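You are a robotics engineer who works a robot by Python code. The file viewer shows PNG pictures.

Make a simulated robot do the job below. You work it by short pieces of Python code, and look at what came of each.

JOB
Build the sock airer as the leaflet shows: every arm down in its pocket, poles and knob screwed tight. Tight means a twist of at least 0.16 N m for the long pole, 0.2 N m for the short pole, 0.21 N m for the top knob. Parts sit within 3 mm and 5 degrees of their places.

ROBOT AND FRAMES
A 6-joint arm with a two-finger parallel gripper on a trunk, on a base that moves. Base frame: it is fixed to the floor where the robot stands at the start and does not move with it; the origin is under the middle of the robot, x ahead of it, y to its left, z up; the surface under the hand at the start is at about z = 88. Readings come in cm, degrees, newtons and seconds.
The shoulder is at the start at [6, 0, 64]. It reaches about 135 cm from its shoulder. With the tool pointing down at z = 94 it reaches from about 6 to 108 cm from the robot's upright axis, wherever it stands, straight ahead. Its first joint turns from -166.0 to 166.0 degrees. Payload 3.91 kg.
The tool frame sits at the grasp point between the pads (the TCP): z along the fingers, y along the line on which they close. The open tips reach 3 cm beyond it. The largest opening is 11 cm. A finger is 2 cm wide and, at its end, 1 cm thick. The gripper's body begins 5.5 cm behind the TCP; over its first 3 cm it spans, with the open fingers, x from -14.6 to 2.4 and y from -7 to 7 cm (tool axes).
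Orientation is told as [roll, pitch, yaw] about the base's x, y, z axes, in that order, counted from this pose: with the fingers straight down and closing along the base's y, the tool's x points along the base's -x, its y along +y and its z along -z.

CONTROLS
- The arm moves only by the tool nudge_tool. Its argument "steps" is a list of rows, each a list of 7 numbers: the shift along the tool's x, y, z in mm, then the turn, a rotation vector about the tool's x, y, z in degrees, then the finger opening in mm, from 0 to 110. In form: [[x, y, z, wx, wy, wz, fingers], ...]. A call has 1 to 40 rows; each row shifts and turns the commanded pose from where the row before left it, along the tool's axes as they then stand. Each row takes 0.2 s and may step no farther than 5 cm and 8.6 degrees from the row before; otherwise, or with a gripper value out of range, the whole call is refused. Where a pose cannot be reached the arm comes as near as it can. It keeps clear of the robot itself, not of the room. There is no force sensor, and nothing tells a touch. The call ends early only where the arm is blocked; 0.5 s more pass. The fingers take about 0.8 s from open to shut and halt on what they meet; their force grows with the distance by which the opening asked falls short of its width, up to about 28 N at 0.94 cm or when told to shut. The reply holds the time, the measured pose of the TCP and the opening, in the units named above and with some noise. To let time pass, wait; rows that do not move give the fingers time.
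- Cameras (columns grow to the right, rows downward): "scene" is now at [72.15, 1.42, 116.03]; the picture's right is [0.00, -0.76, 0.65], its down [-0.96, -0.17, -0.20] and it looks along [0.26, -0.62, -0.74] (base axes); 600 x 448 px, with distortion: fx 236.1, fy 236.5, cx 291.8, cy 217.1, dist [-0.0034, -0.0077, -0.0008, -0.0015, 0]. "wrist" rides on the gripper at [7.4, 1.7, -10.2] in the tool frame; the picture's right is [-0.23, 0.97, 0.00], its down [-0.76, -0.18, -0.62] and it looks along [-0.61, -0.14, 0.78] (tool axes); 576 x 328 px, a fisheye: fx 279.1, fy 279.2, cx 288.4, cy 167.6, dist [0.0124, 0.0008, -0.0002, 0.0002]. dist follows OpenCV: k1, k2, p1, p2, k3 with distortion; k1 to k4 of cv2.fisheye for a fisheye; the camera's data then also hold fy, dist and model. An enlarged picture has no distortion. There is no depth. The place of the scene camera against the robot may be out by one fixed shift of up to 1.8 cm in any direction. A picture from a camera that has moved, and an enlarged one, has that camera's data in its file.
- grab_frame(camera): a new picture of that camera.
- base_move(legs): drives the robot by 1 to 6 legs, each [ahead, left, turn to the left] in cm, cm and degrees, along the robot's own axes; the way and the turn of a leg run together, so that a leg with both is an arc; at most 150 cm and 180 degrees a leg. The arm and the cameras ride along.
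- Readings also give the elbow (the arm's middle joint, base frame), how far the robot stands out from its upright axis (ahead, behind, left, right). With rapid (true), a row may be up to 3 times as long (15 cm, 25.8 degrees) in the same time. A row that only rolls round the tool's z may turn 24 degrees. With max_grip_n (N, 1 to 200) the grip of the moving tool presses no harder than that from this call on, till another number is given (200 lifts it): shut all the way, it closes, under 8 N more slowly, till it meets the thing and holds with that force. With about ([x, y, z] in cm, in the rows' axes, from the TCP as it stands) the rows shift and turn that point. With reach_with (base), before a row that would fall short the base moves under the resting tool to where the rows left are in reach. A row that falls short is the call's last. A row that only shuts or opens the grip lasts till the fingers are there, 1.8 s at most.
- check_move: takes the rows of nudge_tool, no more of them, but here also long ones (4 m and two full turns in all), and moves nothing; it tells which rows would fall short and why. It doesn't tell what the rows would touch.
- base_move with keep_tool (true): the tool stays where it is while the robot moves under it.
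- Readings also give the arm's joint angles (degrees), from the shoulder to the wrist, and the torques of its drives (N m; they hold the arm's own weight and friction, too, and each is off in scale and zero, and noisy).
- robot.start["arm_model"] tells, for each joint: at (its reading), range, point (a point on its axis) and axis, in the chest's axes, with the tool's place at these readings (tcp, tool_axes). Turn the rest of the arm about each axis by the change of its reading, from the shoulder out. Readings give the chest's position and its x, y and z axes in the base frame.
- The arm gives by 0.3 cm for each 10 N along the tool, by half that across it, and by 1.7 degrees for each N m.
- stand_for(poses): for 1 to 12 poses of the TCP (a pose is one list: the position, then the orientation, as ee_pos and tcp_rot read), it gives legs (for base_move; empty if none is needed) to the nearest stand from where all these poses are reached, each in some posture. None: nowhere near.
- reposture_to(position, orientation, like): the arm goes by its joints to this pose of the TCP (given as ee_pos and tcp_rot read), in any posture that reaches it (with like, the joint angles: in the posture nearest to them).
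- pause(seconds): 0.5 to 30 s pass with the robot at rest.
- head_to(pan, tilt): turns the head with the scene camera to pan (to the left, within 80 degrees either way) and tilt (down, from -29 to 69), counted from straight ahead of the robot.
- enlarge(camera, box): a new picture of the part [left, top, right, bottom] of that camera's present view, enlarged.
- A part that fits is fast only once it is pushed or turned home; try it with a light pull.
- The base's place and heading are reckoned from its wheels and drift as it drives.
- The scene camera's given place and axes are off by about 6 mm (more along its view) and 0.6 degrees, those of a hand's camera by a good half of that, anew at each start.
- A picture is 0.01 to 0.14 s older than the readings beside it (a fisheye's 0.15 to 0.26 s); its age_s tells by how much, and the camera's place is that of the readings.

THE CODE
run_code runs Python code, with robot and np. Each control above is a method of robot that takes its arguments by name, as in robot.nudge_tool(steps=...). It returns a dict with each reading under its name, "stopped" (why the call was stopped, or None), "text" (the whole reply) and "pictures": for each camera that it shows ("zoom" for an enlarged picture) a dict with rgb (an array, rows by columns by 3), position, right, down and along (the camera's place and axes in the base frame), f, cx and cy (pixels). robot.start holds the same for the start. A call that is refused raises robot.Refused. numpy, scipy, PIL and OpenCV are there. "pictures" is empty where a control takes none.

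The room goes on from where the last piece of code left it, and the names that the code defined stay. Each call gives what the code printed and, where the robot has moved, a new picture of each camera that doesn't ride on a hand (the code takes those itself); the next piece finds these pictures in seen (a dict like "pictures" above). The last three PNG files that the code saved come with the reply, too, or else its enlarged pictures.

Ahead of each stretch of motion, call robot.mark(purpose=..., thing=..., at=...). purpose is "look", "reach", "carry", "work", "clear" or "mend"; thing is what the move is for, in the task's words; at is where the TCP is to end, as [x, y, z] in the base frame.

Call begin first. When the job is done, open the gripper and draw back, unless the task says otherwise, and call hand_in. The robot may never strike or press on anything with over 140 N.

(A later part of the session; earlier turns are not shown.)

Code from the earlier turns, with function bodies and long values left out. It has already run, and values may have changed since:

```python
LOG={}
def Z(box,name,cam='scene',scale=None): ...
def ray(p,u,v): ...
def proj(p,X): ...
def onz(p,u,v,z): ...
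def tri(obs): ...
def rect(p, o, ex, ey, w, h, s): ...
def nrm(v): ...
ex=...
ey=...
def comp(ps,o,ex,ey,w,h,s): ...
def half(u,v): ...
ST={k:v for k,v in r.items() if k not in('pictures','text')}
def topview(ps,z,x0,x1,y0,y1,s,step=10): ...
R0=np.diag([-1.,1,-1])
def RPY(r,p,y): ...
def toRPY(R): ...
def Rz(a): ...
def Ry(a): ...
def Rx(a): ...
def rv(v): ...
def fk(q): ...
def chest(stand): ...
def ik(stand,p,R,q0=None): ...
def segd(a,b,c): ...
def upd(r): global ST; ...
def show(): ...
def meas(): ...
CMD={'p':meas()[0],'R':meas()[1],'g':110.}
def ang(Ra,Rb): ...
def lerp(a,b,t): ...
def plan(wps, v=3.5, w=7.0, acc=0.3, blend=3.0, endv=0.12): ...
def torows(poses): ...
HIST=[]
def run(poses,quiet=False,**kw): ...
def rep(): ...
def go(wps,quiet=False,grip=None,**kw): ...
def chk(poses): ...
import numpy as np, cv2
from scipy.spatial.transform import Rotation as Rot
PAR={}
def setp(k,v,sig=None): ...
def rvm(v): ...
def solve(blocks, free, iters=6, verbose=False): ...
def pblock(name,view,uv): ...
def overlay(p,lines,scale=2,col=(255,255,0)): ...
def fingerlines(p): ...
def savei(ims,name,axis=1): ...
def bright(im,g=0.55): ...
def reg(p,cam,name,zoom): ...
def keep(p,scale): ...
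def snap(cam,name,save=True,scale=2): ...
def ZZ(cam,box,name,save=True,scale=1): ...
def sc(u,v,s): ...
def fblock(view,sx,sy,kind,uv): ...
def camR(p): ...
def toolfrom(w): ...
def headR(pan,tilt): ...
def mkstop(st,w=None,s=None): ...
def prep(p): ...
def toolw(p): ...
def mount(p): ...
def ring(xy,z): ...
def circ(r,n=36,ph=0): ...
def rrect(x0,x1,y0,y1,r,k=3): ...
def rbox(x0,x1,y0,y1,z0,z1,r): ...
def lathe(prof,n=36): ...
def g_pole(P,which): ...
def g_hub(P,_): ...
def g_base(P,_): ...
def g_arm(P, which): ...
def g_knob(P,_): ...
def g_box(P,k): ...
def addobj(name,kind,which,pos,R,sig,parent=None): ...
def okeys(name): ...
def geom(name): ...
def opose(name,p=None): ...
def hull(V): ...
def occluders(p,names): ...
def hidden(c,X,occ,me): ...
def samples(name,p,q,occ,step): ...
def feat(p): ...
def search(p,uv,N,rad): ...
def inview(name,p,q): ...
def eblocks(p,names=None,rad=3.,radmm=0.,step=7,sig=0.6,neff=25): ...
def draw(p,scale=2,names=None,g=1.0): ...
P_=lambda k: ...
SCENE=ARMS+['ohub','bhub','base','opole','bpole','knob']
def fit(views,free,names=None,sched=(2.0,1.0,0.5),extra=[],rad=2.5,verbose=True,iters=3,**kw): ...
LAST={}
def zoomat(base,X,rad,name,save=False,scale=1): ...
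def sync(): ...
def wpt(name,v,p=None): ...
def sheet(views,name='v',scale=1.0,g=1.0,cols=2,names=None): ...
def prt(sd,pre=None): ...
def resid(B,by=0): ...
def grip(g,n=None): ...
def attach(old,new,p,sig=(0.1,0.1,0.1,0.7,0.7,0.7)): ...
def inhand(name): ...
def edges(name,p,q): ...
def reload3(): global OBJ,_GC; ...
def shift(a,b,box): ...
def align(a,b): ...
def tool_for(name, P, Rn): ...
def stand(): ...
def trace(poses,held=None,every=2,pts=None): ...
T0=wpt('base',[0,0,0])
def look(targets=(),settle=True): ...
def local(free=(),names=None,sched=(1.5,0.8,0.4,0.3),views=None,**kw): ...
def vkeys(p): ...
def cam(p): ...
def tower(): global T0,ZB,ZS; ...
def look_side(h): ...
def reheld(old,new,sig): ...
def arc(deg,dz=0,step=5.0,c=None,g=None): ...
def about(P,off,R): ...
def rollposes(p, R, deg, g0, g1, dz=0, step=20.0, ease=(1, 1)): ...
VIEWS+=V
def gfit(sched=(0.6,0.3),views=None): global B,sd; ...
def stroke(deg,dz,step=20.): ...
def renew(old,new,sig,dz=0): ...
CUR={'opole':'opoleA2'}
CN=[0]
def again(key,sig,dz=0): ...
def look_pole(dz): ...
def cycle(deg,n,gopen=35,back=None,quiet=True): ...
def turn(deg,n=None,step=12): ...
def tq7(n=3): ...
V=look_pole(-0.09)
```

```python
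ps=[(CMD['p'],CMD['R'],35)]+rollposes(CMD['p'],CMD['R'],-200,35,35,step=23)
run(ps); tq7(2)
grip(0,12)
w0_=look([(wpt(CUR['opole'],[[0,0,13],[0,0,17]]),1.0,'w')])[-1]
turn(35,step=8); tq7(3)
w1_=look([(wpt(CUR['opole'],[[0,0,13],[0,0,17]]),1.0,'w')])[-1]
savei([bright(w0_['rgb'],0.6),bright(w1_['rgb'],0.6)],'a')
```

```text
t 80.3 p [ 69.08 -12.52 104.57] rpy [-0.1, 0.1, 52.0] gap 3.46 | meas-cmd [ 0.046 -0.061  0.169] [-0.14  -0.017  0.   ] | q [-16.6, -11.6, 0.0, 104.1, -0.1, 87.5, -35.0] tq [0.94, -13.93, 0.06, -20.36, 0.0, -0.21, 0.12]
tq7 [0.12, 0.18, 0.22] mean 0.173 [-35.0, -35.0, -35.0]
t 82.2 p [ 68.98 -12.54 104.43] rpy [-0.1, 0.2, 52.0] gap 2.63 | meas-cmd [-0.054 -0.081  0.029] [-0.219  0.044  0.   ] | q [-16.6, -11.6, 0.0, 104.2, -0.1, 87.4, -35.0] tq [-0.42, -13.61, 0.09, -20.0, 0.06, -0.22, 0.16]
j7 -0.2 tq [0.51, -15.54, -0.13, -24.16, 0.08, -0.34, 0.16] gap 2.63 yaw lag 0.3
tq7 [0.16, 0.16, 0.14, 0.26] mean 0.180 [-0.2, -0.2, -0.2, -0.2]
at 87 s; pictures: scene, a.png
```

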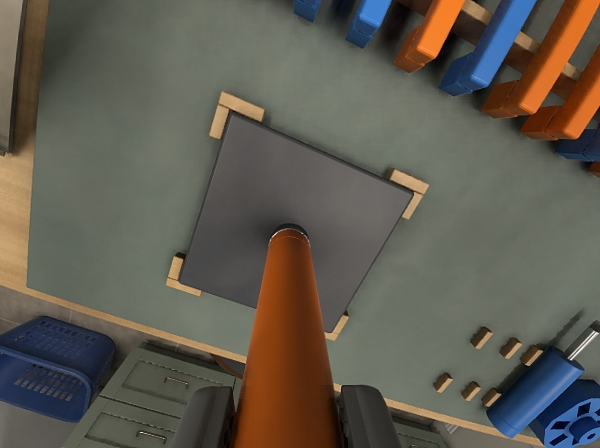

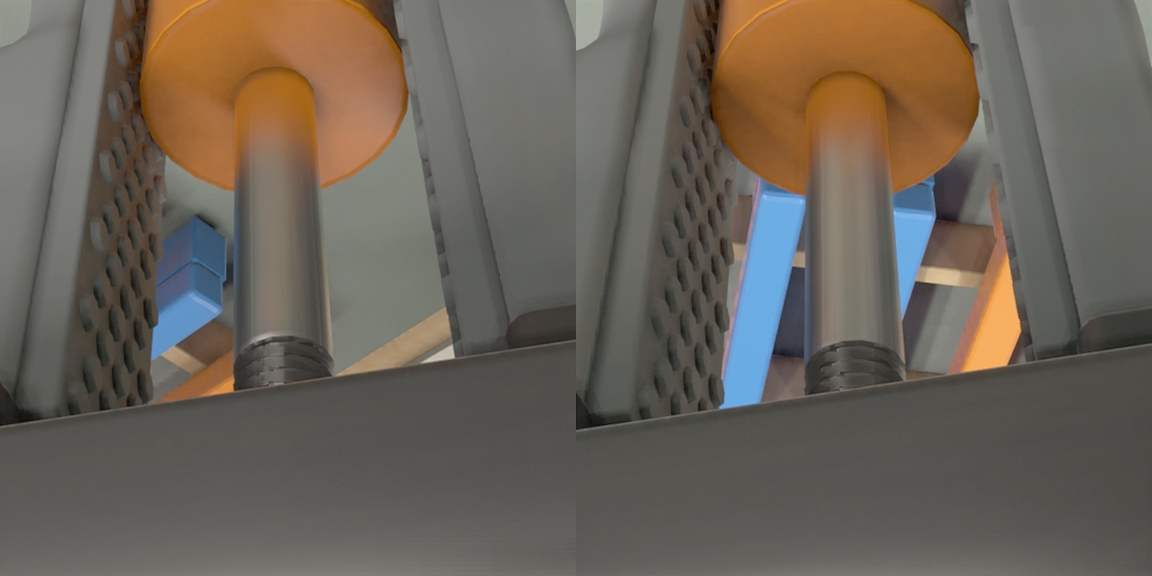

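```python
V=look_pole(0); z0_=toolw(V[0])[0][2]; c0=CMD['p'][2]; tqa=ST['joint torques']
robot.mark(purpose='work',thing='long pole',at=[69.0,-12.45,103.6])
go([(CMD['p']-[0,0,0.8],None,0,0.25)])
V=look([(wpt('base',[0,0,1]),7.5),(wpt(CUR['opole'],[[0,0,0],[0,0,17]]),1.6,'w'),(wpt('o5',[0,0,0]),7),(wpt('bpole',[0,0,5]),7)])
local(); z1_=toolw(V[0])[0][2]; rep(); print('hand sank',z0_-z1_,'of',c0-CMD['p'][2],'dtq',np.array(ST['joint torques'])-tqa)
```

```text
local: n 2882 med 0.70 | tool [ 69.047 -12.504 104.447] [ 0.036  0.122 17.265] | -cmd [ 0.013 -0.045  0.052] [-0.002  0.127  0.265] | corr [-0.004  0.009 -0.004  0.037 -0.074 -0.008] sd [0.006 0.003 0.004 0.01  0.016 0.007] hd [ 0.131 18.042]
   oopole_4 [ 0.042 -0.024  2.451  0.17  -0.312  0.   ] sd [0.004 0.003 0.013 0.022 0.048 0.   ]
gap under pole 0.0038232725837712422
t 86.6 p [ 68.98 -12.52 104.42] rpy [0.0, 0.3, 17.3] gap 2.63 | meas-cmd [-0.054 -0.061  0.026] [-0.088  0.287  0.3  ] | q [-16.6, -11.6, 0.0, 104.2, 0.0, 87.5, -0.2] tq [1.24, -16.45, 0.86, -24.33, -0.01, -0.47, 0.26]
t 87.7 p [ 68.98 -12.52 104.4 ] rpy [0.0, 0.3, 17.3] gap 2.72 | meas-cmd [-0.054 -0.061  0.806] [-0.088  0.287  0.3  ] | q [-16.6, -11.5, 0.0, 104.2, 0.0, 87.4, -0.2] tq [1.37, -6.4, 0.07, -14.54, -0.02, -0.73, 0.22]
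local: n 2645 med 0.74 | tool [ 69.076 -12.508 104.372] [ 0.051  0.101 17.216] | -cmd [ 0.042 -0.049  0.777] [0.019 0.111 0.216] | corr [ 0.061 -0.023  0.038  0.044 -0.013  0.003] sd [0.003 0.002 0.004 0.007 0.011 0.006] hd [ 0.12  18.025]
t 88.2 p [ 68.97 -12.5  104.38] rpy [0.0, 0.2, 17.3] gap 2.67 | meas-cmd [-0.064 -0.041  0.786] [-0.059  0.191  0.3  ] | q [-16.5, -11.5, 0.0, 104.2, 0.0, 87.3, -0.2] tq [0.96, -5.8, -0.96, -13.7, -0.06, -0.94, 0.18]
hand sank 0.07503142208791758 of 0.7999999999999972 dtq [-0.28 10.65 -1.82 10.63 -0.05 -0.47 -0.08]
at 88 s; pictures: scene, 261_zoom.png, 262_zoom.png, 263_zoom.png
```

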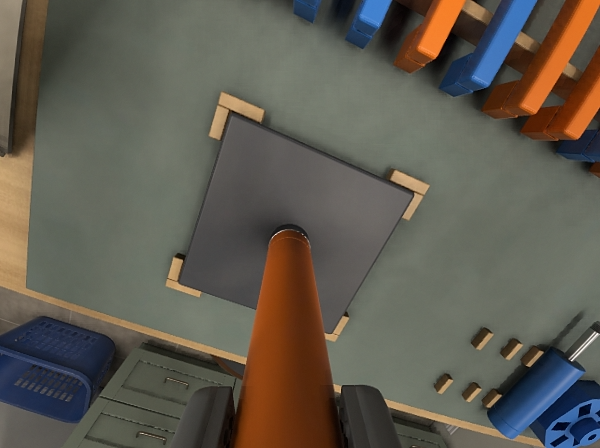

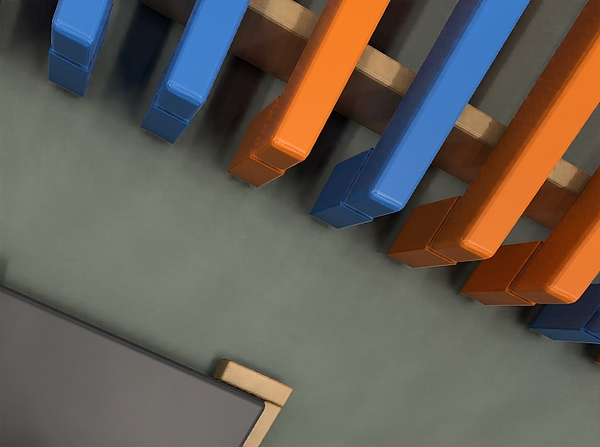

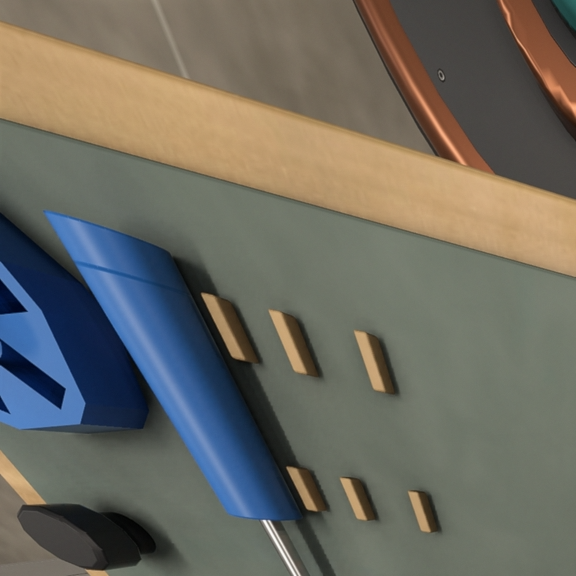

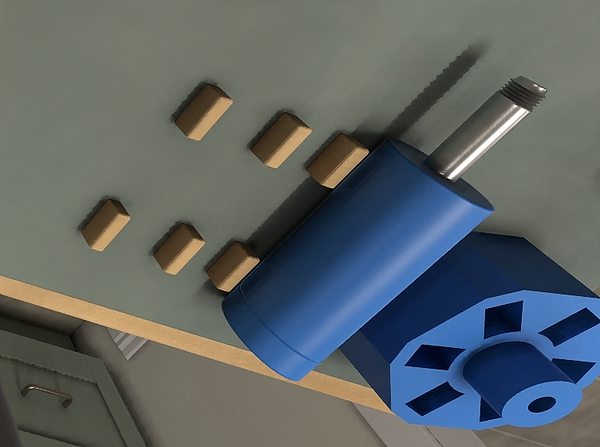

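```python
go([(CMD['p']+[0,0,0.75],None,0,0.4)],grip=18)
def facets(h,L):
    V=look([(wpt(h,[0,0,L+3.4]),0.6,'w'),(wpt(h,[0,0,L]),1.5,'w')]); return V[-2:]
fa=facets(CUR['opole'],13.05)
robot.mark(purpose='work',thing='long pole',at=[69.0,-12.45,104.4])
turn(45,step=8); t1=ST['joint torques'][6]
fb=facets(CUR['opole'],13.05); rep()
savei([np.concatenate([bright(x['rgb'],0.6) for x in f],0) for f in (fa,fb)],'a')
```

```text
t 89.0 p [ 68.97 -12.5  104.37] rpy [0.0, 0.2, 17.3] gap 2.63 | meas-cmd [-0.064 -0.041  0.026] [-0.059  0.191  0.3  ] | q [-16.5, -11.6, 0.0, 104.3, 0.0, 87.3, -0.2] tq [0.82, -15.55, 0.11, -24.19, -0.11, -0.65, 0.11]
j7 44.3 tq [1.05, -16.0, 0.28, -22.77, -0.14, -0.18, 0.45] gap 2.63 yaw lag 0.7
t 92.2 p [ 68.93 -12.48 104.43] rpy [0.0, 0.3, -27.4] gap 2.62 | meas-cmd [-0.104 -0.021  0.093] [0.139 0.266 0.6  ] | q [-16.5, -11.6, 0.0, 104.2, 0.1, 87.5, 44.3] tq [1.71, -15.9, -0.29, -22.34, -0.33, -0.17, 0.41]
at 92 s; pictures: scene, a.png
```

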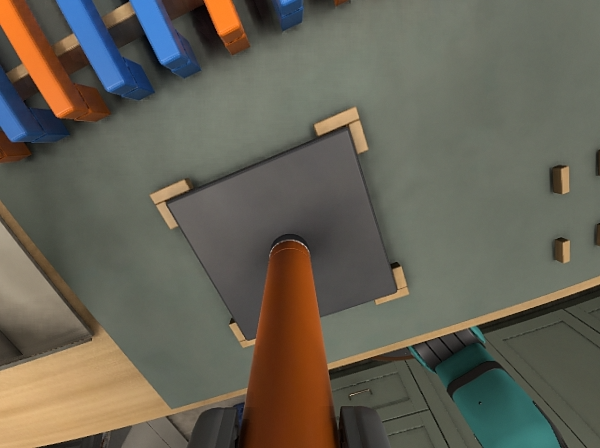

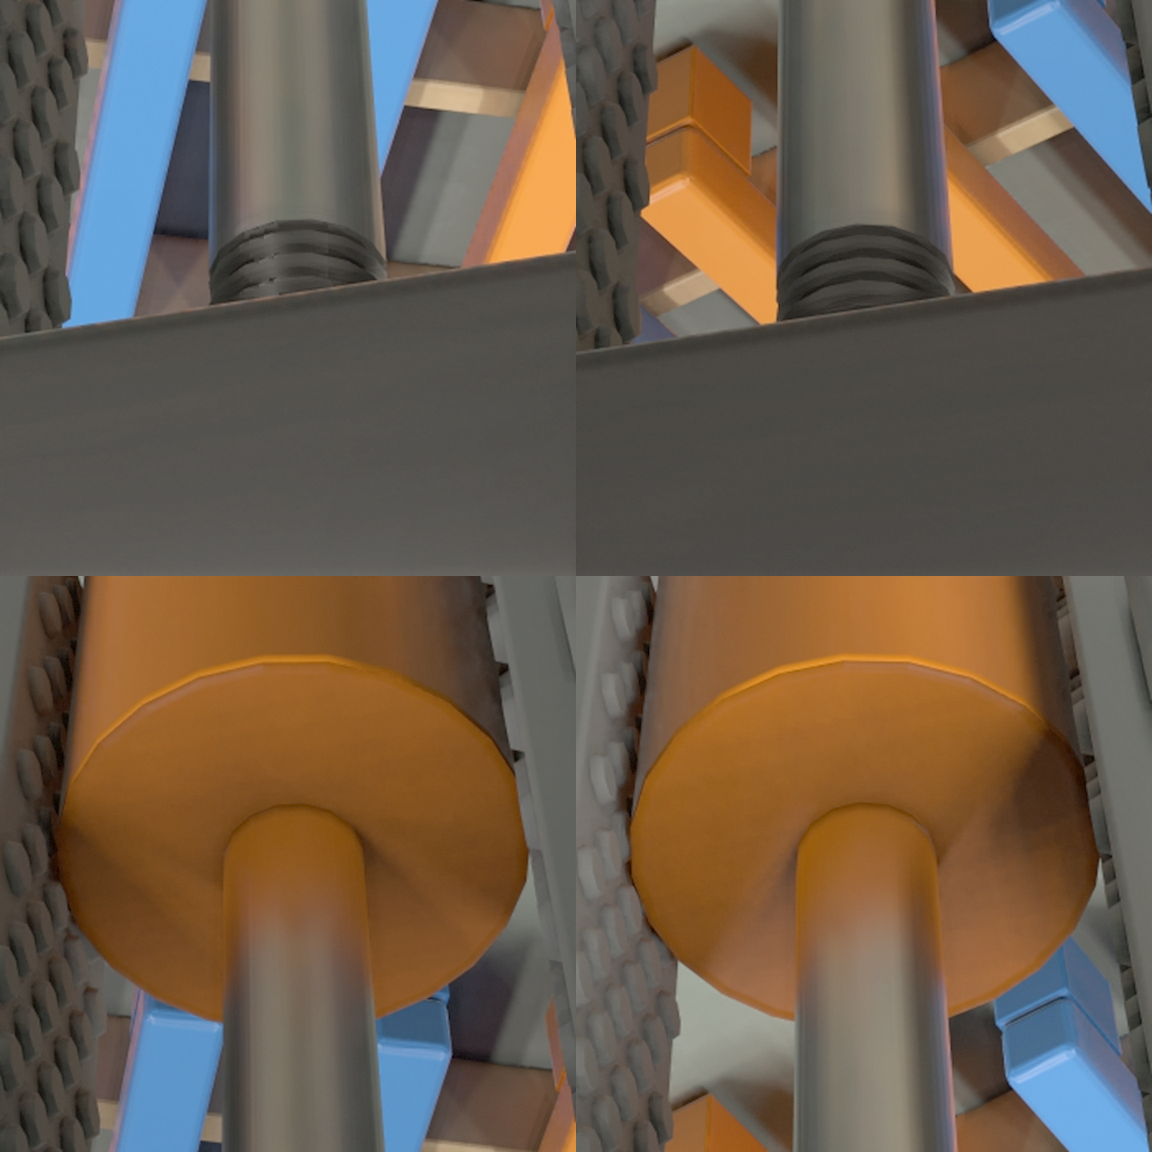

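```python
def yawof(R): return np.degrees(np.arctan2(R[1,0],R[0,0]))
def dirv(a): return np.array([np.cos(np.radians(a)),np.sin(np.radians(a)),0])
th,Rh=opose('ohub'); hy=yawof(Rh); print(th,hy)
robot.mark(purpose='clear',thing='long pole',at=list(map(float,CMD['p']+dirv(-28)*6+[0,0,3])))
grip(50,200)
pg=th+[0,0,3.35]
ps=plan([(CMD['p']+dirv(-28)*7+[0,0,3.5],None,80),(pg+[-3,5,13],RPY(0,0,hy-8),102),(pg+[0,0,5],RPY(0,0,hy),102)],blend=4); trace(ps,every=3)
robot.mark(purpose='reach',thing='orange hub',at=list(map(float,pg)))
run(ps)
V=look([(th+[0,0,2],4.6),(wpt('b11',[[0,0,0],[12,0,1]]),3),(wpt('o8',[[0,0,0],[15,0,1]]),3)])
local(['oohub']); print(resid(LAST['B'])); sheet(V[:4],'a')
```

```text
[ 89.366 -45.882  89.124] 13.310688298494238
t 93.4 p [ 69.11 -12.53 104.52] rpy [0.0, -0.2, -27.9] gap 5.0 | meas-cmd [ 0.076 -0.071  0.183] [-0.094 -0.177  0.1  ] | q [-16.7, -11.7, 0.0, 104.3, -0.2, 87.2, 45.1] tq [0.87, -14.13, -0.08, -20.92, -0.09, -0.32, 0.1]
0 [ 69.7 -12.8 104.7] [-16. -11. 103.   0.  87.  44.] m28 wrist [ 70. -13. 125.] elb [ 17. -28. 123.] 
3 [ 75.6 -17.1 107.5] [-9. -6. 96.  0. 90. 36.] m25 wrist [ 76. -17. 128.] elb [ 22. -27. 123.] 
6 [ 79.8 -26.1 106.9] [ 0. -3. 94. -0. 89. 14.] m26 wrist [ 80. -26. 127.] elb [ 25. -26. 123.] 
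9 [ 83.9 -35.3 106. ] [ 9.  2. 90. -0. 89. -6.] m26 wrist [ 84. -35. 127.] elb [ 30. -27. 123.] 
12 [ 87.6 -43.  102.2] [ 15.   7.  88.  -0.  86. -23.] m29 wrist [ 88. -43. 123.] elb [ 34. -29. 122.] 
15 [ 89.2 -45.7  97.8] [ 17.   9.  90.  -0.  82. -29.] m33 wrist [ 89. -46. 118.] elb [ 37. -30. 122.] 
16 [ 89.4 -45.9  97.5] [ 17.   9.  90.  -0.  81. -30.] m34 wrist [ 89. -46. 118.] elb [ 37. -30. 122.] 
t 98.1 p [ 89.41 -45.85  97.53] rpy [0.0, 0.3, 13.5] gap 10.12 | meas-cmd [0.044 0.032 0.056] [-0.07   0.292  0.189] | q [16.8, 8.8, 0.0, 89.7, -0.1, 81.5, -29.9] tq [0.55, -34.78, -0.04, -20.93, -0.04, -0.23, 0.16]
local: n 3160 med 0.47 | tool [ 89.487 -45.909  97.562] [-0.12   0.215 13.461] | -cmd [ 0.12  -0.028  0.087] [-0.166  0.181  0.15 ] | corr [ 0.051 -0.024 -0.005 -0.094 -0.019 -0.072] sd [0.01  0.005 0.007 0.013 0.028 0.022] hd [ 0.175 18.085]
   oohub [ 89.356 -45.859   0.      0.      0.      0.431] sd [0.008 0.006 0.    0.    0.    0.074]
{'W18': 0.7, 'S18': 0.38, 'W18_0': 0.53, 'S18_0': 0.39, 'W18_1': 0.57, 'S18_1': 0.35, 'W18_2': 0.23}
at 99 s; pictures: scene, a.png
```

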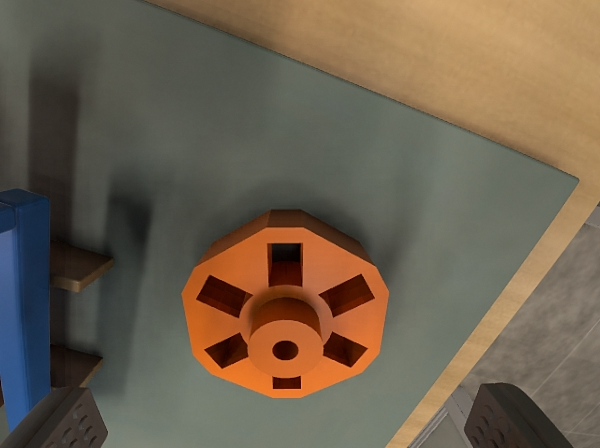

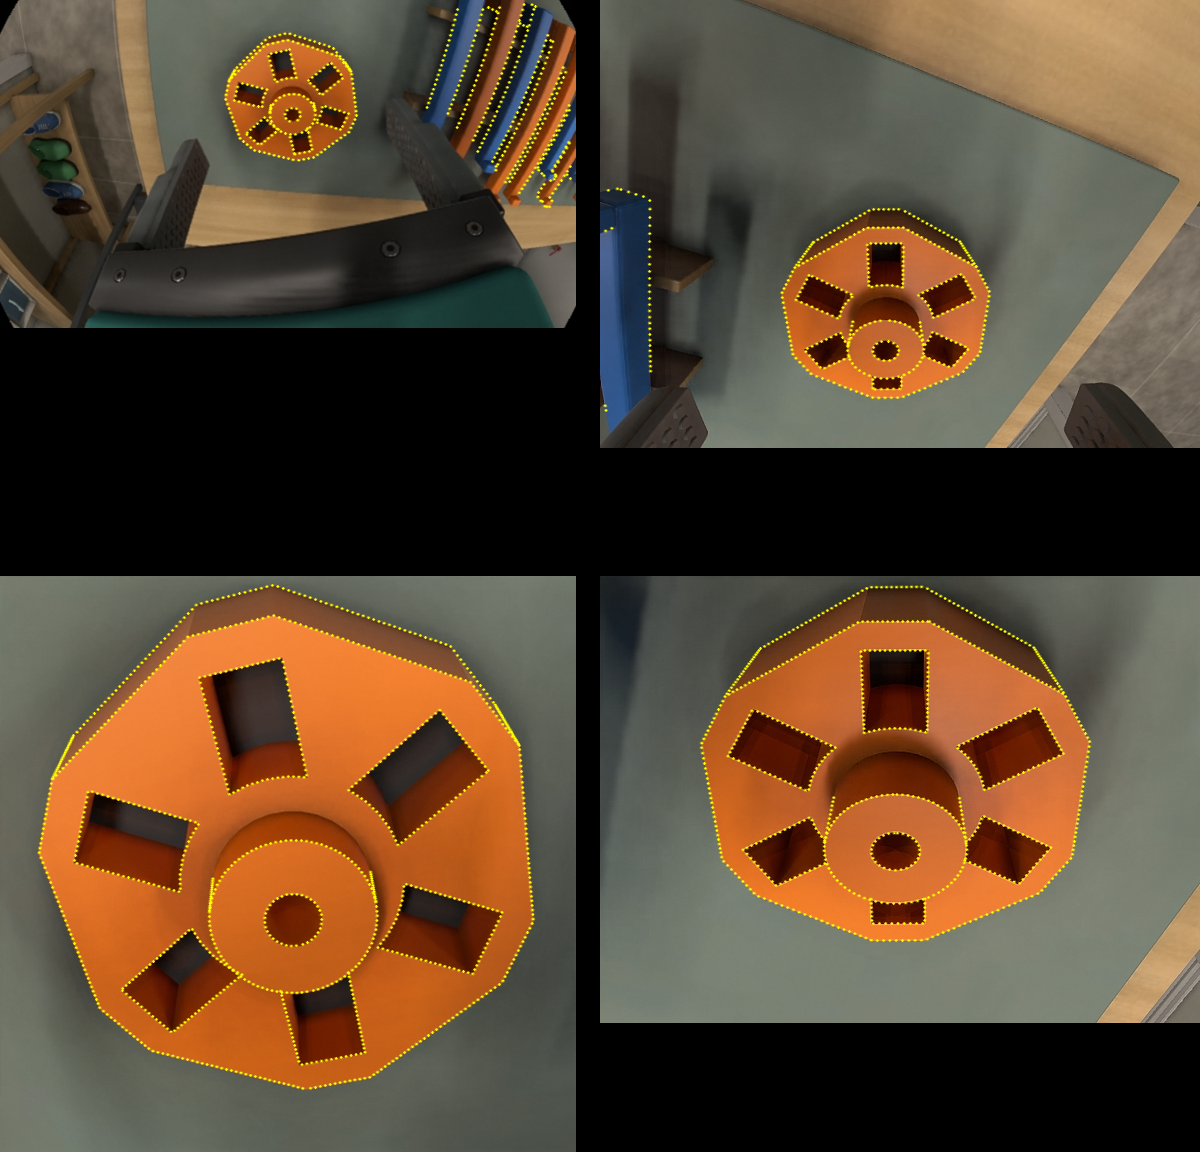

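```python
VIEWS+=V[2:6]
sync(); th,Rh=opose('ohub'); hy=yawof(Rh); pg=th+[0,0,3.35]
go([(pg,RPY(0,0,hy),92,2.0)])
grip(0,200)
BY=yawof(opose('base')[1]); print('base yaw',BY)
addobj('ohubH','hub','',[0,0,3.35],R0.copy(),[0.15,0.05,0.15,0.3,0.7,0.3],'tool'); SCENE[SCENE.index('ohub')]='ohubH'
ztip=wpt(CUR['opole'],[0,0,PAR['Lo'][0]+PAR['pole'][3]])[2]; print(ztip)
pf,Rf=tool_for('ohubH',[T0[0],T0[1],ztip+0.6],RPY(0,0,BY+30))
ps=plan([(CMD['p']+[0,0,8],None,0),(pf+[8,-13,2.5],RPY(0,0,BY+27),0),(pf+[0,0,2.0],Rf,0),(pf,Rf,0,1.5)],blend=4); trace(ps,'ohubH',every=3)
robot.mark(purpose='carry',thing='orange hub',at=list(map(float,pf)))
run(ps)
V=look([(np.array([T0[0],T0[1],ztip+2.5]),4.6),(wpt('base',[0,0,1]),7.5),(wpt(CUR['opole'],[[0,0,0],[0,0,10]]),1.6),(wpt('o0',[3,0,0]),6),(wpt('o10',[3,0,0]),6),(wpt('bpole',[0,0,5]),7)])
local(['oohubH']); print(resid(LAST['B'])); t_,R_=opose('ohubH',V[0]); print(t_-wpt(CUR['opole'],[0,0,PAR['Lo'][0]+PAR['pole'][3]]),R_[:,2],yawof(R_)); sheet(V[:6],'a',0.8,cols=3)
```

```text
t 100.5 p [ 89.24 -45.81  92.48] rpy [0.1, -0.3, 13.4] gap 9.15 | meas-cmd [-0.116  0.049  0.006] [ 0.167 -0.269  0.072] | q [16.9, 9.1, 0.0, 94.6, 0.3, 75.8, -30.0] tq [0.41, -35.28, 0.23, -20.57, -0.08, -0.36, 0.14]
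t 101.4 p [ 89.33 -45.76  92.61] rpy [0.2, -0.2, 13.4] gap 7.84 | meas-cmd [-0.026  0.099  0.136] [ 0.241 -0.148  0.072] | q [16.9, 9.1, 0.0, 94.5, 0.3, 76.1, -30.0] tq [0.82, -36.67, -0.21, -21.53, 0.04, -0.18, 0.15]
base yaw -5.80687250229831
108.80642507667687
0 [ 89.4 -45.9  93.4] [ 17.  10.  93.  -0.  77. -30.] m38 wrist [ 89. -46. 114.] elb [ 37. -31. 122.] held [ 89.4 -45.9  90. ]
3 [ 88.5 -44.4 101.2] [ 16.   8.  87.  -0.  85. -29.] m30 wrist [ 88. -44. 122.] elb [ 36. -30. 122.] held [ 88.5 -44.4  97.8]
6 [ 84.  -37.1 106.8] [ 11.   2.  88.  -0.  90. -27.] m25 wrist [ 84. -37. 127.] elb [ 30. -28. 123.] held [ 84.  -37.1 103.5]
9 [ 79.5 -29.6 112.3] [  4.  -2.  87.  -0.  95. -23.] m20 wrist [ 80. -30. 133.] elb [ 25. -26. 123.] held [ 79.5 -29.6 108.9]
12 [ 74.5 -21.4 115.1] [ -5.  -6.  89.   0.  98. -17.] m17 wrist [ 74. -21. 136.] elb [ 21. -27. 123.] held [ 74.5 -21.4 111.7]
15 [ 70.  -14.  114.7] [-14.  -9.  92.   0.  98.  -9.] m17 wrist [ 70. -14. 135.] elb [ 18. -28. 123.] held [ 70.  -14.  111.4]
18 [ 69.  -12.5 112.8] [-16. -10.  95.   0.  96.  -7.] m19 wrist [ 69. -12. 133.] elb [ 17. -28. 123.] held [ 69.  -12.5 109.4]
t 106.3 p [ 69.03 -12.28 112.76] rpy [-0.1, 0.1, 23.8] gap 7.84 | meas-cmd [0.012 0.172 0.004] [-0.132  0.051 -0.393] | q [-16.9, -10.7, 0.0, 94.6, -0.1, 96.0, -6.7] tq [1.63, -15.03, 0.4, -20.4, 0.01, -0.36, 0.13]
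local: n 5834 med 0.66 | tool [ 69.052 -12.278 112.775] [-0.196  0.023 23.96 ] | -cmd [0.034 0.174 0.019] [-0.188 -0.059 -0.233] | corr [ 0.008  0.009  0.01  -0.07  -0.078  0.009] sd [0.004 0.003 0.004 0.008 0.009 0.004] hd [ 0.123 18.026]
   oohubH [0.103 0.007 3.293 0.06  0.328 0.264] sd [0.002 0.002 0.002 0.044 0.036 0.033]
{'W19': 0.87, 'S19': 0.66, 'W19_0': 0.6, 'S19_0': 0.48, 'W19_1': 0.4, 'S19_1': 1.06, 'W19_2': 0.28, 'S19_2': 1.03, 'W19_3': 1.84, 'S19_3': 0.55, 'W19_4': 0.72, 'S19_4': 0.51, 'W19_5': 0.27, 'S19_5': 0.55}
[-0.046  0.191  0.675] [0.004 0.007 1.   ] 23.695393492328815
at 107 s; pictures: scene, a.png
```

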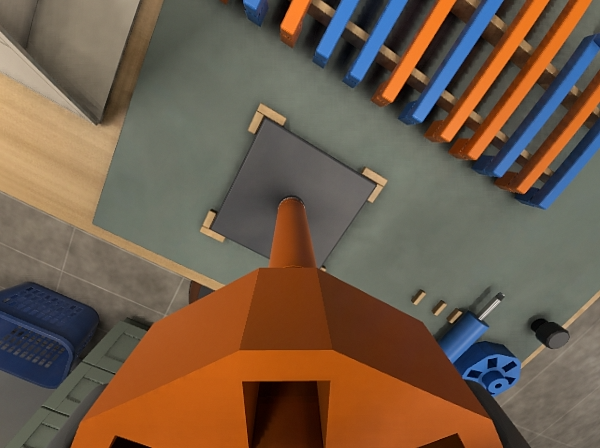

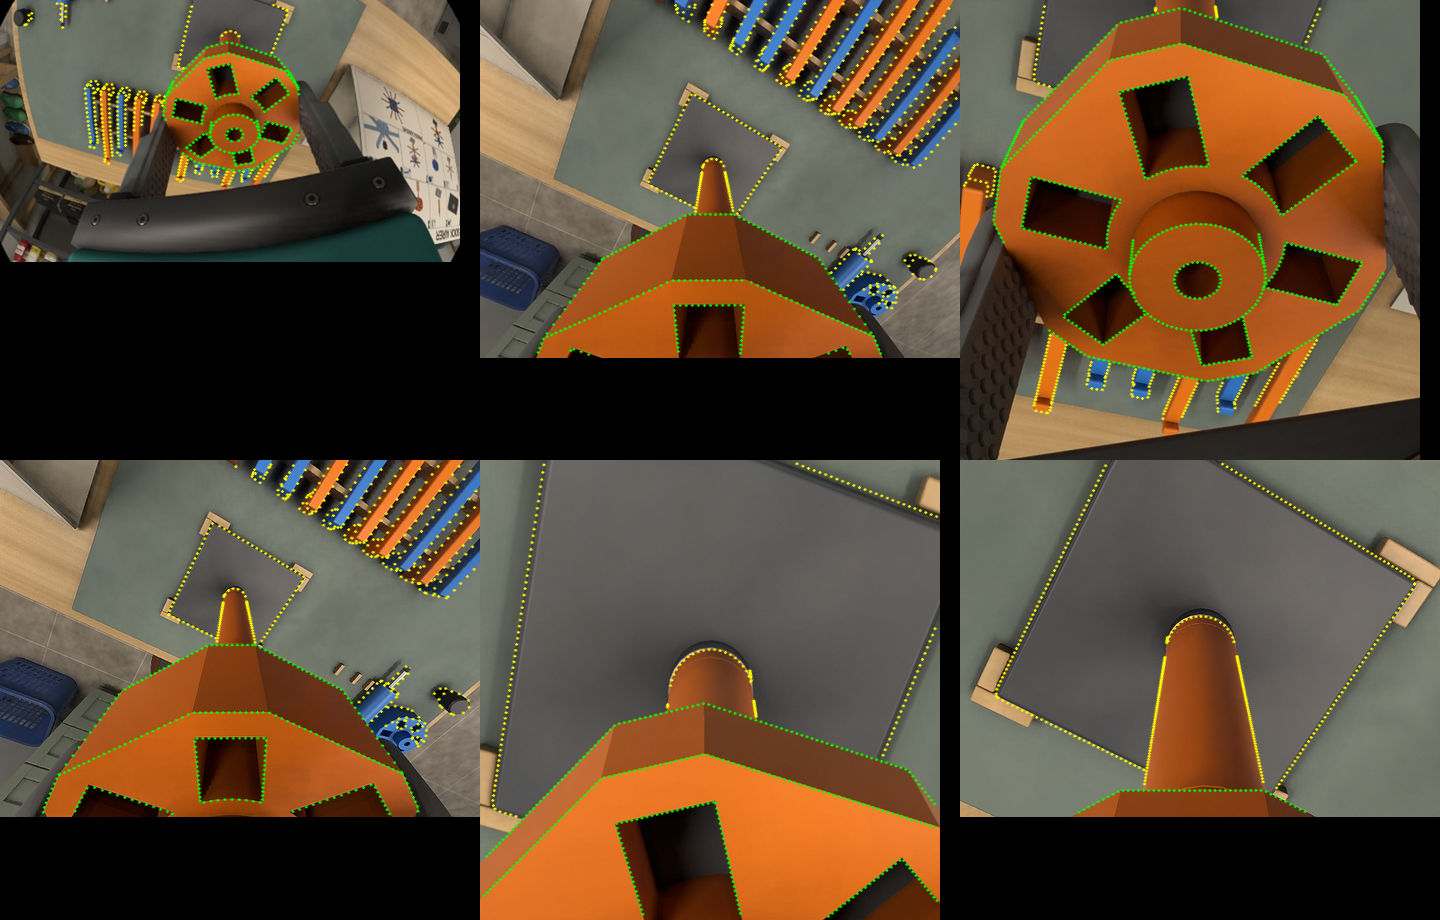

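```python
def swap(old,new,views):
    for p in views: p['objs']=[new if o==old else o for o in p['objs']]
def newbase(views,dyaw=0):
    CN[0]+=1; old=CUR.get('base','base'); nb=renew(old,f'base_{CN[0]}',[0.2,0.2,0,0,0,2]); PAR['o'+nb][5]=dyaw; swap(old,nb,views); CUR['base']=nb; return nb
nb=newbase(V,-1.5)
old=CUR['opole']; addobj('opoleF','pole','o',[0,0,PAR['base'][1]+PAR['base'][4]],np.eye(3),[0.005,0.005,0.02,0.1,0.1,0],nb); SCENE[SCENE.index(old)]='opoleF'; swap(old,'opoleF',V); CUR['opole']='opoleF'
def tower():
    global T0,BY
    T0=wpt(CUR['base'],[0,0,0]); BY=yawof(opose(CUR['base'])[1])
local(['oohubH','o'+nb,'oopoleF']); tower(); print(resid(LAST['B']),T0,BY)
tip=wpt('opoleF',[0,0,PAR['Lo'][0]+PAR['pole'][3]]); t_,R_=opose('ohubH',V[0]); print(t_-tip,R_[:,2],yawof(R_)); sheet(V[4:8],'a',0.9,cols=2)
```

```text
local: n 5861 med 0.60 | tool [ 69.055 -12.275 112.761] [-0.221  0.026 23.962] | -cmd [0.037 0.177 0.005] [-0.212 -0.067 -0.231] | corr [ 0.011  0.011 -0.004 -0.094 -0.085  0.011] sd [0.005 0.005 0.004 0.01  0.01  0.005] hd [ 0.125 18.021]
   oohubH [0.102 0.007 3.295 0.059 0.322 0.263] sd [0.002 0.002 0.002 0.044 0.036 0.033]
   obase_5 [ 69.073 -12.49    0.      0.      0.     -0.251] sd [0.004 0.003 0.    0.    0.    0.046]
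   oopoleF [-0.005  0.007  2.427  0.017  0.043  0.   ] sd [0.004 0.003 0.015 0.038 0.054 0.   ]
{'W19': 0.87, 'S19': 0.63, 'W19_0': 0.56, 'S19_0': 0.39, 'W19_1': 0.39, 'S19_1': 0.38, 'W19_2': 0.35, 'S19_2': 0.55, 'W19_3': 1.54, 'S19_3': 0.76, 'W19_4': 0.84, 'S19_4': 0.46, 'W19_5': 0.32, 'S19_5': 0.5} [ 69.073 -12.49   89.124] -6.058123722377134
[-0.119  0.167  0.683] [0.004 0.007 1.   ] 23.697202745855165
at 107 s; pictures: a.png
```

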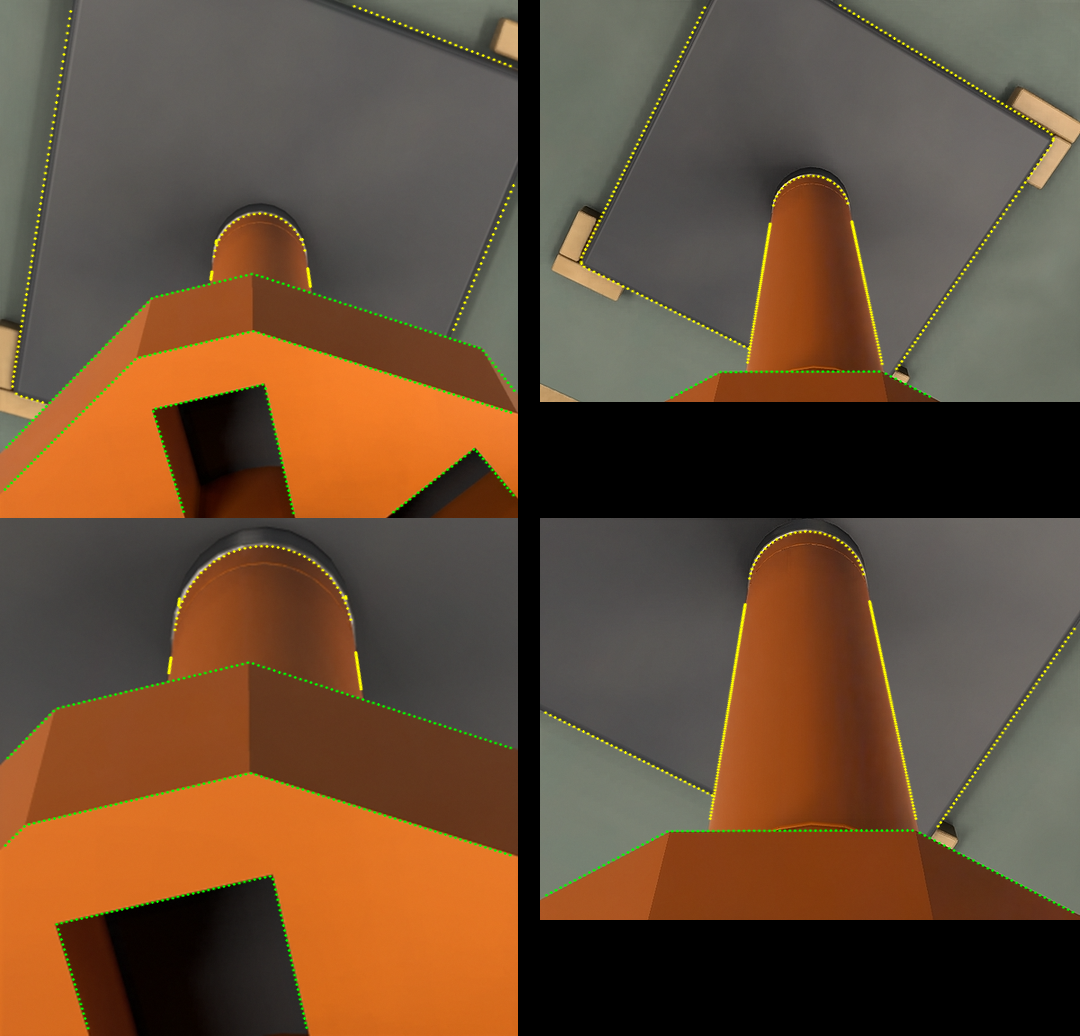

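```python
sync()
pf,Rf=tool_for('ohubH',tip+[0,0,0.25],RPY(0,0,BY+30+0.26))
robot.mark(purpose='work',thing='orange hub',at=list(map(float,pf-[0,0,4.4])))
go([(pf,Rf,0,0.4),(pf-[0,0,0.95],Rf,0,0.35)],blend=0.1)
def look_hub(h,pole,extra=[]):
    V=look([(wpt(h,[0,0,2]),4.6),(wpt(CUR['base'],[0,0,1]),7.5)]+extra)
    return V
V=look_hub('ohubH','opoleF',[(wpt('o10',[3,0,0]),6),(wpt('o2',[3,0,0]),6,'s')])
local(); t_,R_=opose('ohubH',V[0]); print(t_-tip,R_[:,2],yawof(R_)); rep()
```

```text
t 108.2 p [ 69.13 -12.6  111.27] rpy [0.4, -0.3, 24.4] gap 7.84 | meas-cmd [-0.032 -0.136 -0.108] [0.302 0.161 0.2  ] | q [-16.2, -11.0, 0.0, 96.4, 0.4, 94.2, -7.8] tq [1.27, -14.39, -0.25, -20.7, -0.2, -0.39, 0.2]
local: n 4452 med 0.60 | tool [ 69.188 -12.563 111.397] [ 0.357 -0.38  24.471] | -cmd [ 0.026 -0.099  0.018] [0.296 0.07  0.271] | corr [-0.003 -0.009  0.031 -0.054  0.06   0.02 ] sd [0.006 0.004 0.005 0.01  0.017 0.006] hd [ 0.105 18.012]
[ 0.022 -0.082 -0.682] [ 0.001 -0.005  1.   ] 24.210009249390737
t 108.7 p [ 69.13 -12.6  111.27] rpy [0.4, -0.4, 24.4] gap 7.84 | meas-cmd [-0.032 -0.136 -0.108] [0.343 0.07  0.2  ] | q [-16.2, -11.0, 0.0, 96.4, 0.4, 94.2, -7.8] tq [1.34, -14.79, -0.25, -22.06, -0.2, -0.39, 0.17]
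at 109 s; pictures: scene, 316_zoom.png, 317_zoom.png, 318_zoom.png
```

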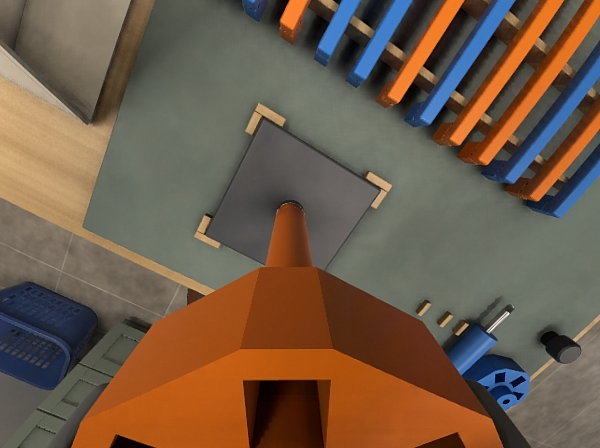

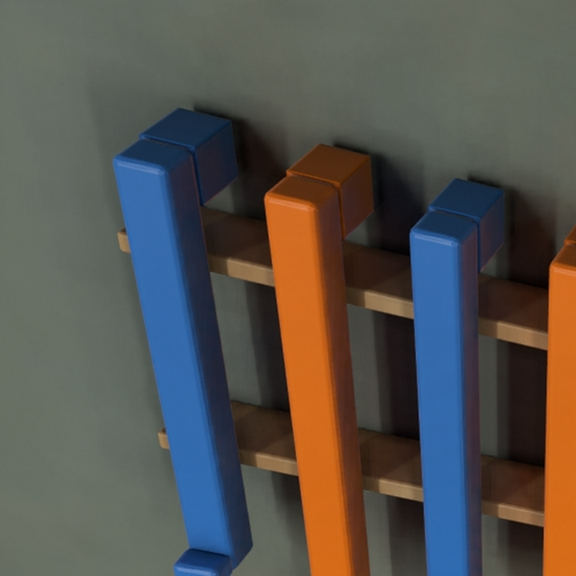

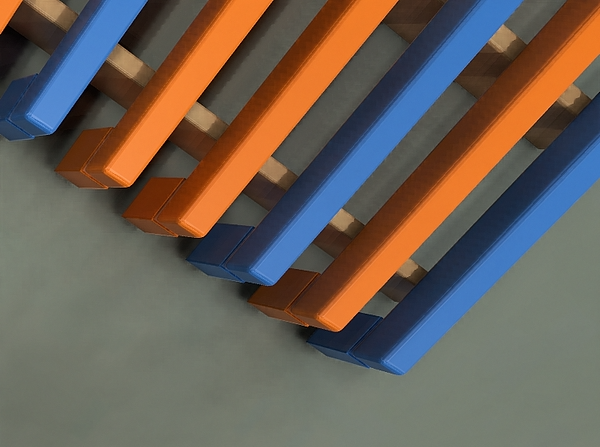

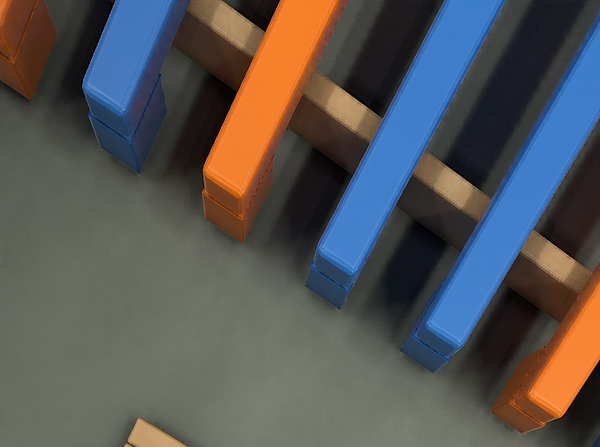

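```python
RAW={'p':CMD['p'].copy(),'R':CMD['R'].copy()}; RLOG=[]
def run(poses,quiet=False,**kw):
    for i in range(0,len(poses),40):
        ch=poses[i:i+40]; rows=torows(ch); r=robot.nudge_tool(steps=rows,**kw); upd(r); HIST.append(dict(ST))
        for w in rows: RAW['p']=RAW['p']+RAW['R']@np.array(w[:3])/10; RAW['R']=RAW['R']@rv(w[3:6])
        RLOG.append((dict(ST),RAW['p'].copy(),RAW['R'].copy(),rows))
        if r['stopped']:
            print('STOPPED',r['stopped']); print(r['text']); CMD['p'],CMD['R']=meas(); CMD['g']=ch[-1][2]; return False
        CMD['p'],CMD['R'],CMD['g']=ch[-1]
    if not quiet: rep()
    return True
shoulder=wpt('opoleF',[0,0,PAR['Lo'][0]])
pf,Rf=tool_for('ohubH',shoulder+[0,0.02,0],RPY(0,0,BY+30+0.26)); Rf=lerp((pf,CMD['R'],0),(pf,Rf,0),1.0)[1]
go([(pf+[0,0,0.3],Rf,0,0.9),(pf-[0,0,0.35],Rf,0,0.25)],blend=0.1)
V=look_hub('ohubH','opoleF',[(wpt('o10',[3,0,0]),6),(wpt('o2',[3,0,0]),6,'s')])
local(['oohubH']); t_,R_=opose('ohubH',V[0]); print(t_-shoulder,R_[:,2],yawof(R_)); rep(); sheet(V[:4],'a')
```

```text
t 110.3 p [ 69.07 -12.67 107.72] rpy [0.3, -0.4, 24.4] gap 7.84 | meas-cmd [-0.089 -0.227  0.173] [0.252 0.028 0.2  ] | q [-16.3, -11.5, 0.0, 100.5, 0.4, 90.5, -7.7] tq [1.22, -10.93, 0.04, -16.55, -0.19, -0.39, 0.15]
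local: n 3669 med 0.57 | tool [ 69.153 -12.538 107.866] [ 0.272 -0.373 24.458] | -cmd [-0.006 -0.095  0.319] [0.215 0.041 0.257] | corr [ 0.021  0.037  0.061 -0.049  0.067  0.016] sd [0.005 0.004 0.004 0.01  0.015 0.006] hd [ 0.097 18.006]
   oohubH [0.105 0.    3.3   0.121 0.391 0.259] sd [0.003 0.004 0.004 0.086 0.063 0.056]
[-0.009 -0.071 -0.036] [ 0.001 -0.002  1.   ] 24.200244945374223
t 110.8 p [ 69.07 -12.67 107.72] rpy [0.3, -0.4, 24.4] gap 7.84 | meas-cmd [-0.089 -0.227  0.173] [0.252 0.028 0.2  ] | q [-16.3, -11.4, 0.0, 100.5, 0.3, 90.5, -7.7] tq [1.35, -9.83, 0.19, -16.19, -0.18, -0.18, 0.03]
at 111 s; pictures: scene, a.png
```

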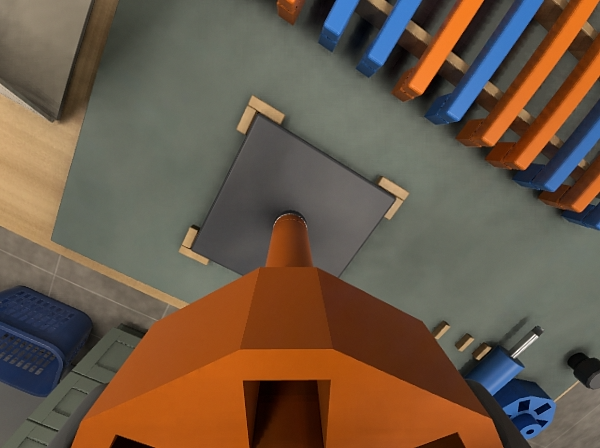

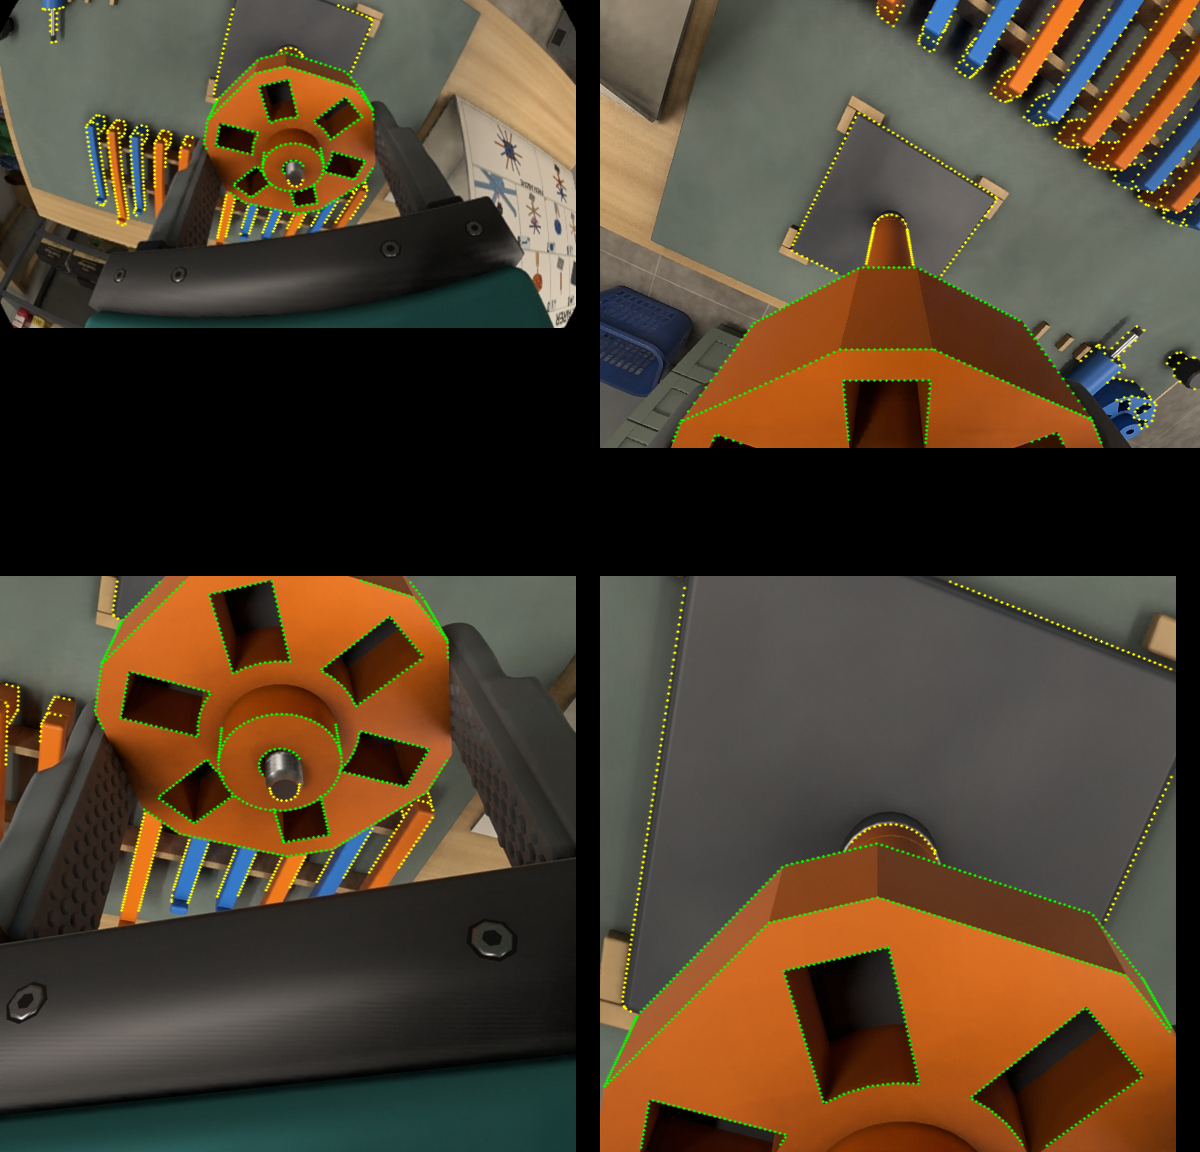

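```python
LB=onz(cam(V[0]),456,94,88.9); print(LB)
q3=cam(LOG['W3']); d=ray(q3,465,119)[0]; up=-ey
A=np.stack([up,-d],1); s_=np.linalg.lstsq(A,q3['position']-LB,rcond=None)[0]; LT=LB+up*s_[0]; print(s_,LT,q3['position']+d*s_[1])
U=dirv(-5.81); Vv=dirv(84.19)
def uv_(P): D=np.array(P)-T0; return np.array([D@U,D@Vv,P[2]])
def W_(u,v,z): return np.array([*(T0+U*u+Vv*v)[:2],z])
print(uv_(LB),uv_(LT))
def leaflines(): return [[LB,LT,LT-ex*44,LB-ex*44,LB]]
savei([overlay(LOG[k],leaflines(),1.2) for k in ['W3',V[0]['name']]],'a'); savei([overlay(LOG[k],leaflines(),1.2) for k in ['w4','S8']],'b')
```

```text
[68.4    8.623 88.9  ]
[29.052 35.828] [ 82.739   6.969 114.112] [ 83.032   6.714 113.929]
[-2.807 20.936 88.9  ] [ 11.625  20.742 114.112]
at 111 s; pictures: a.png, b.png
```

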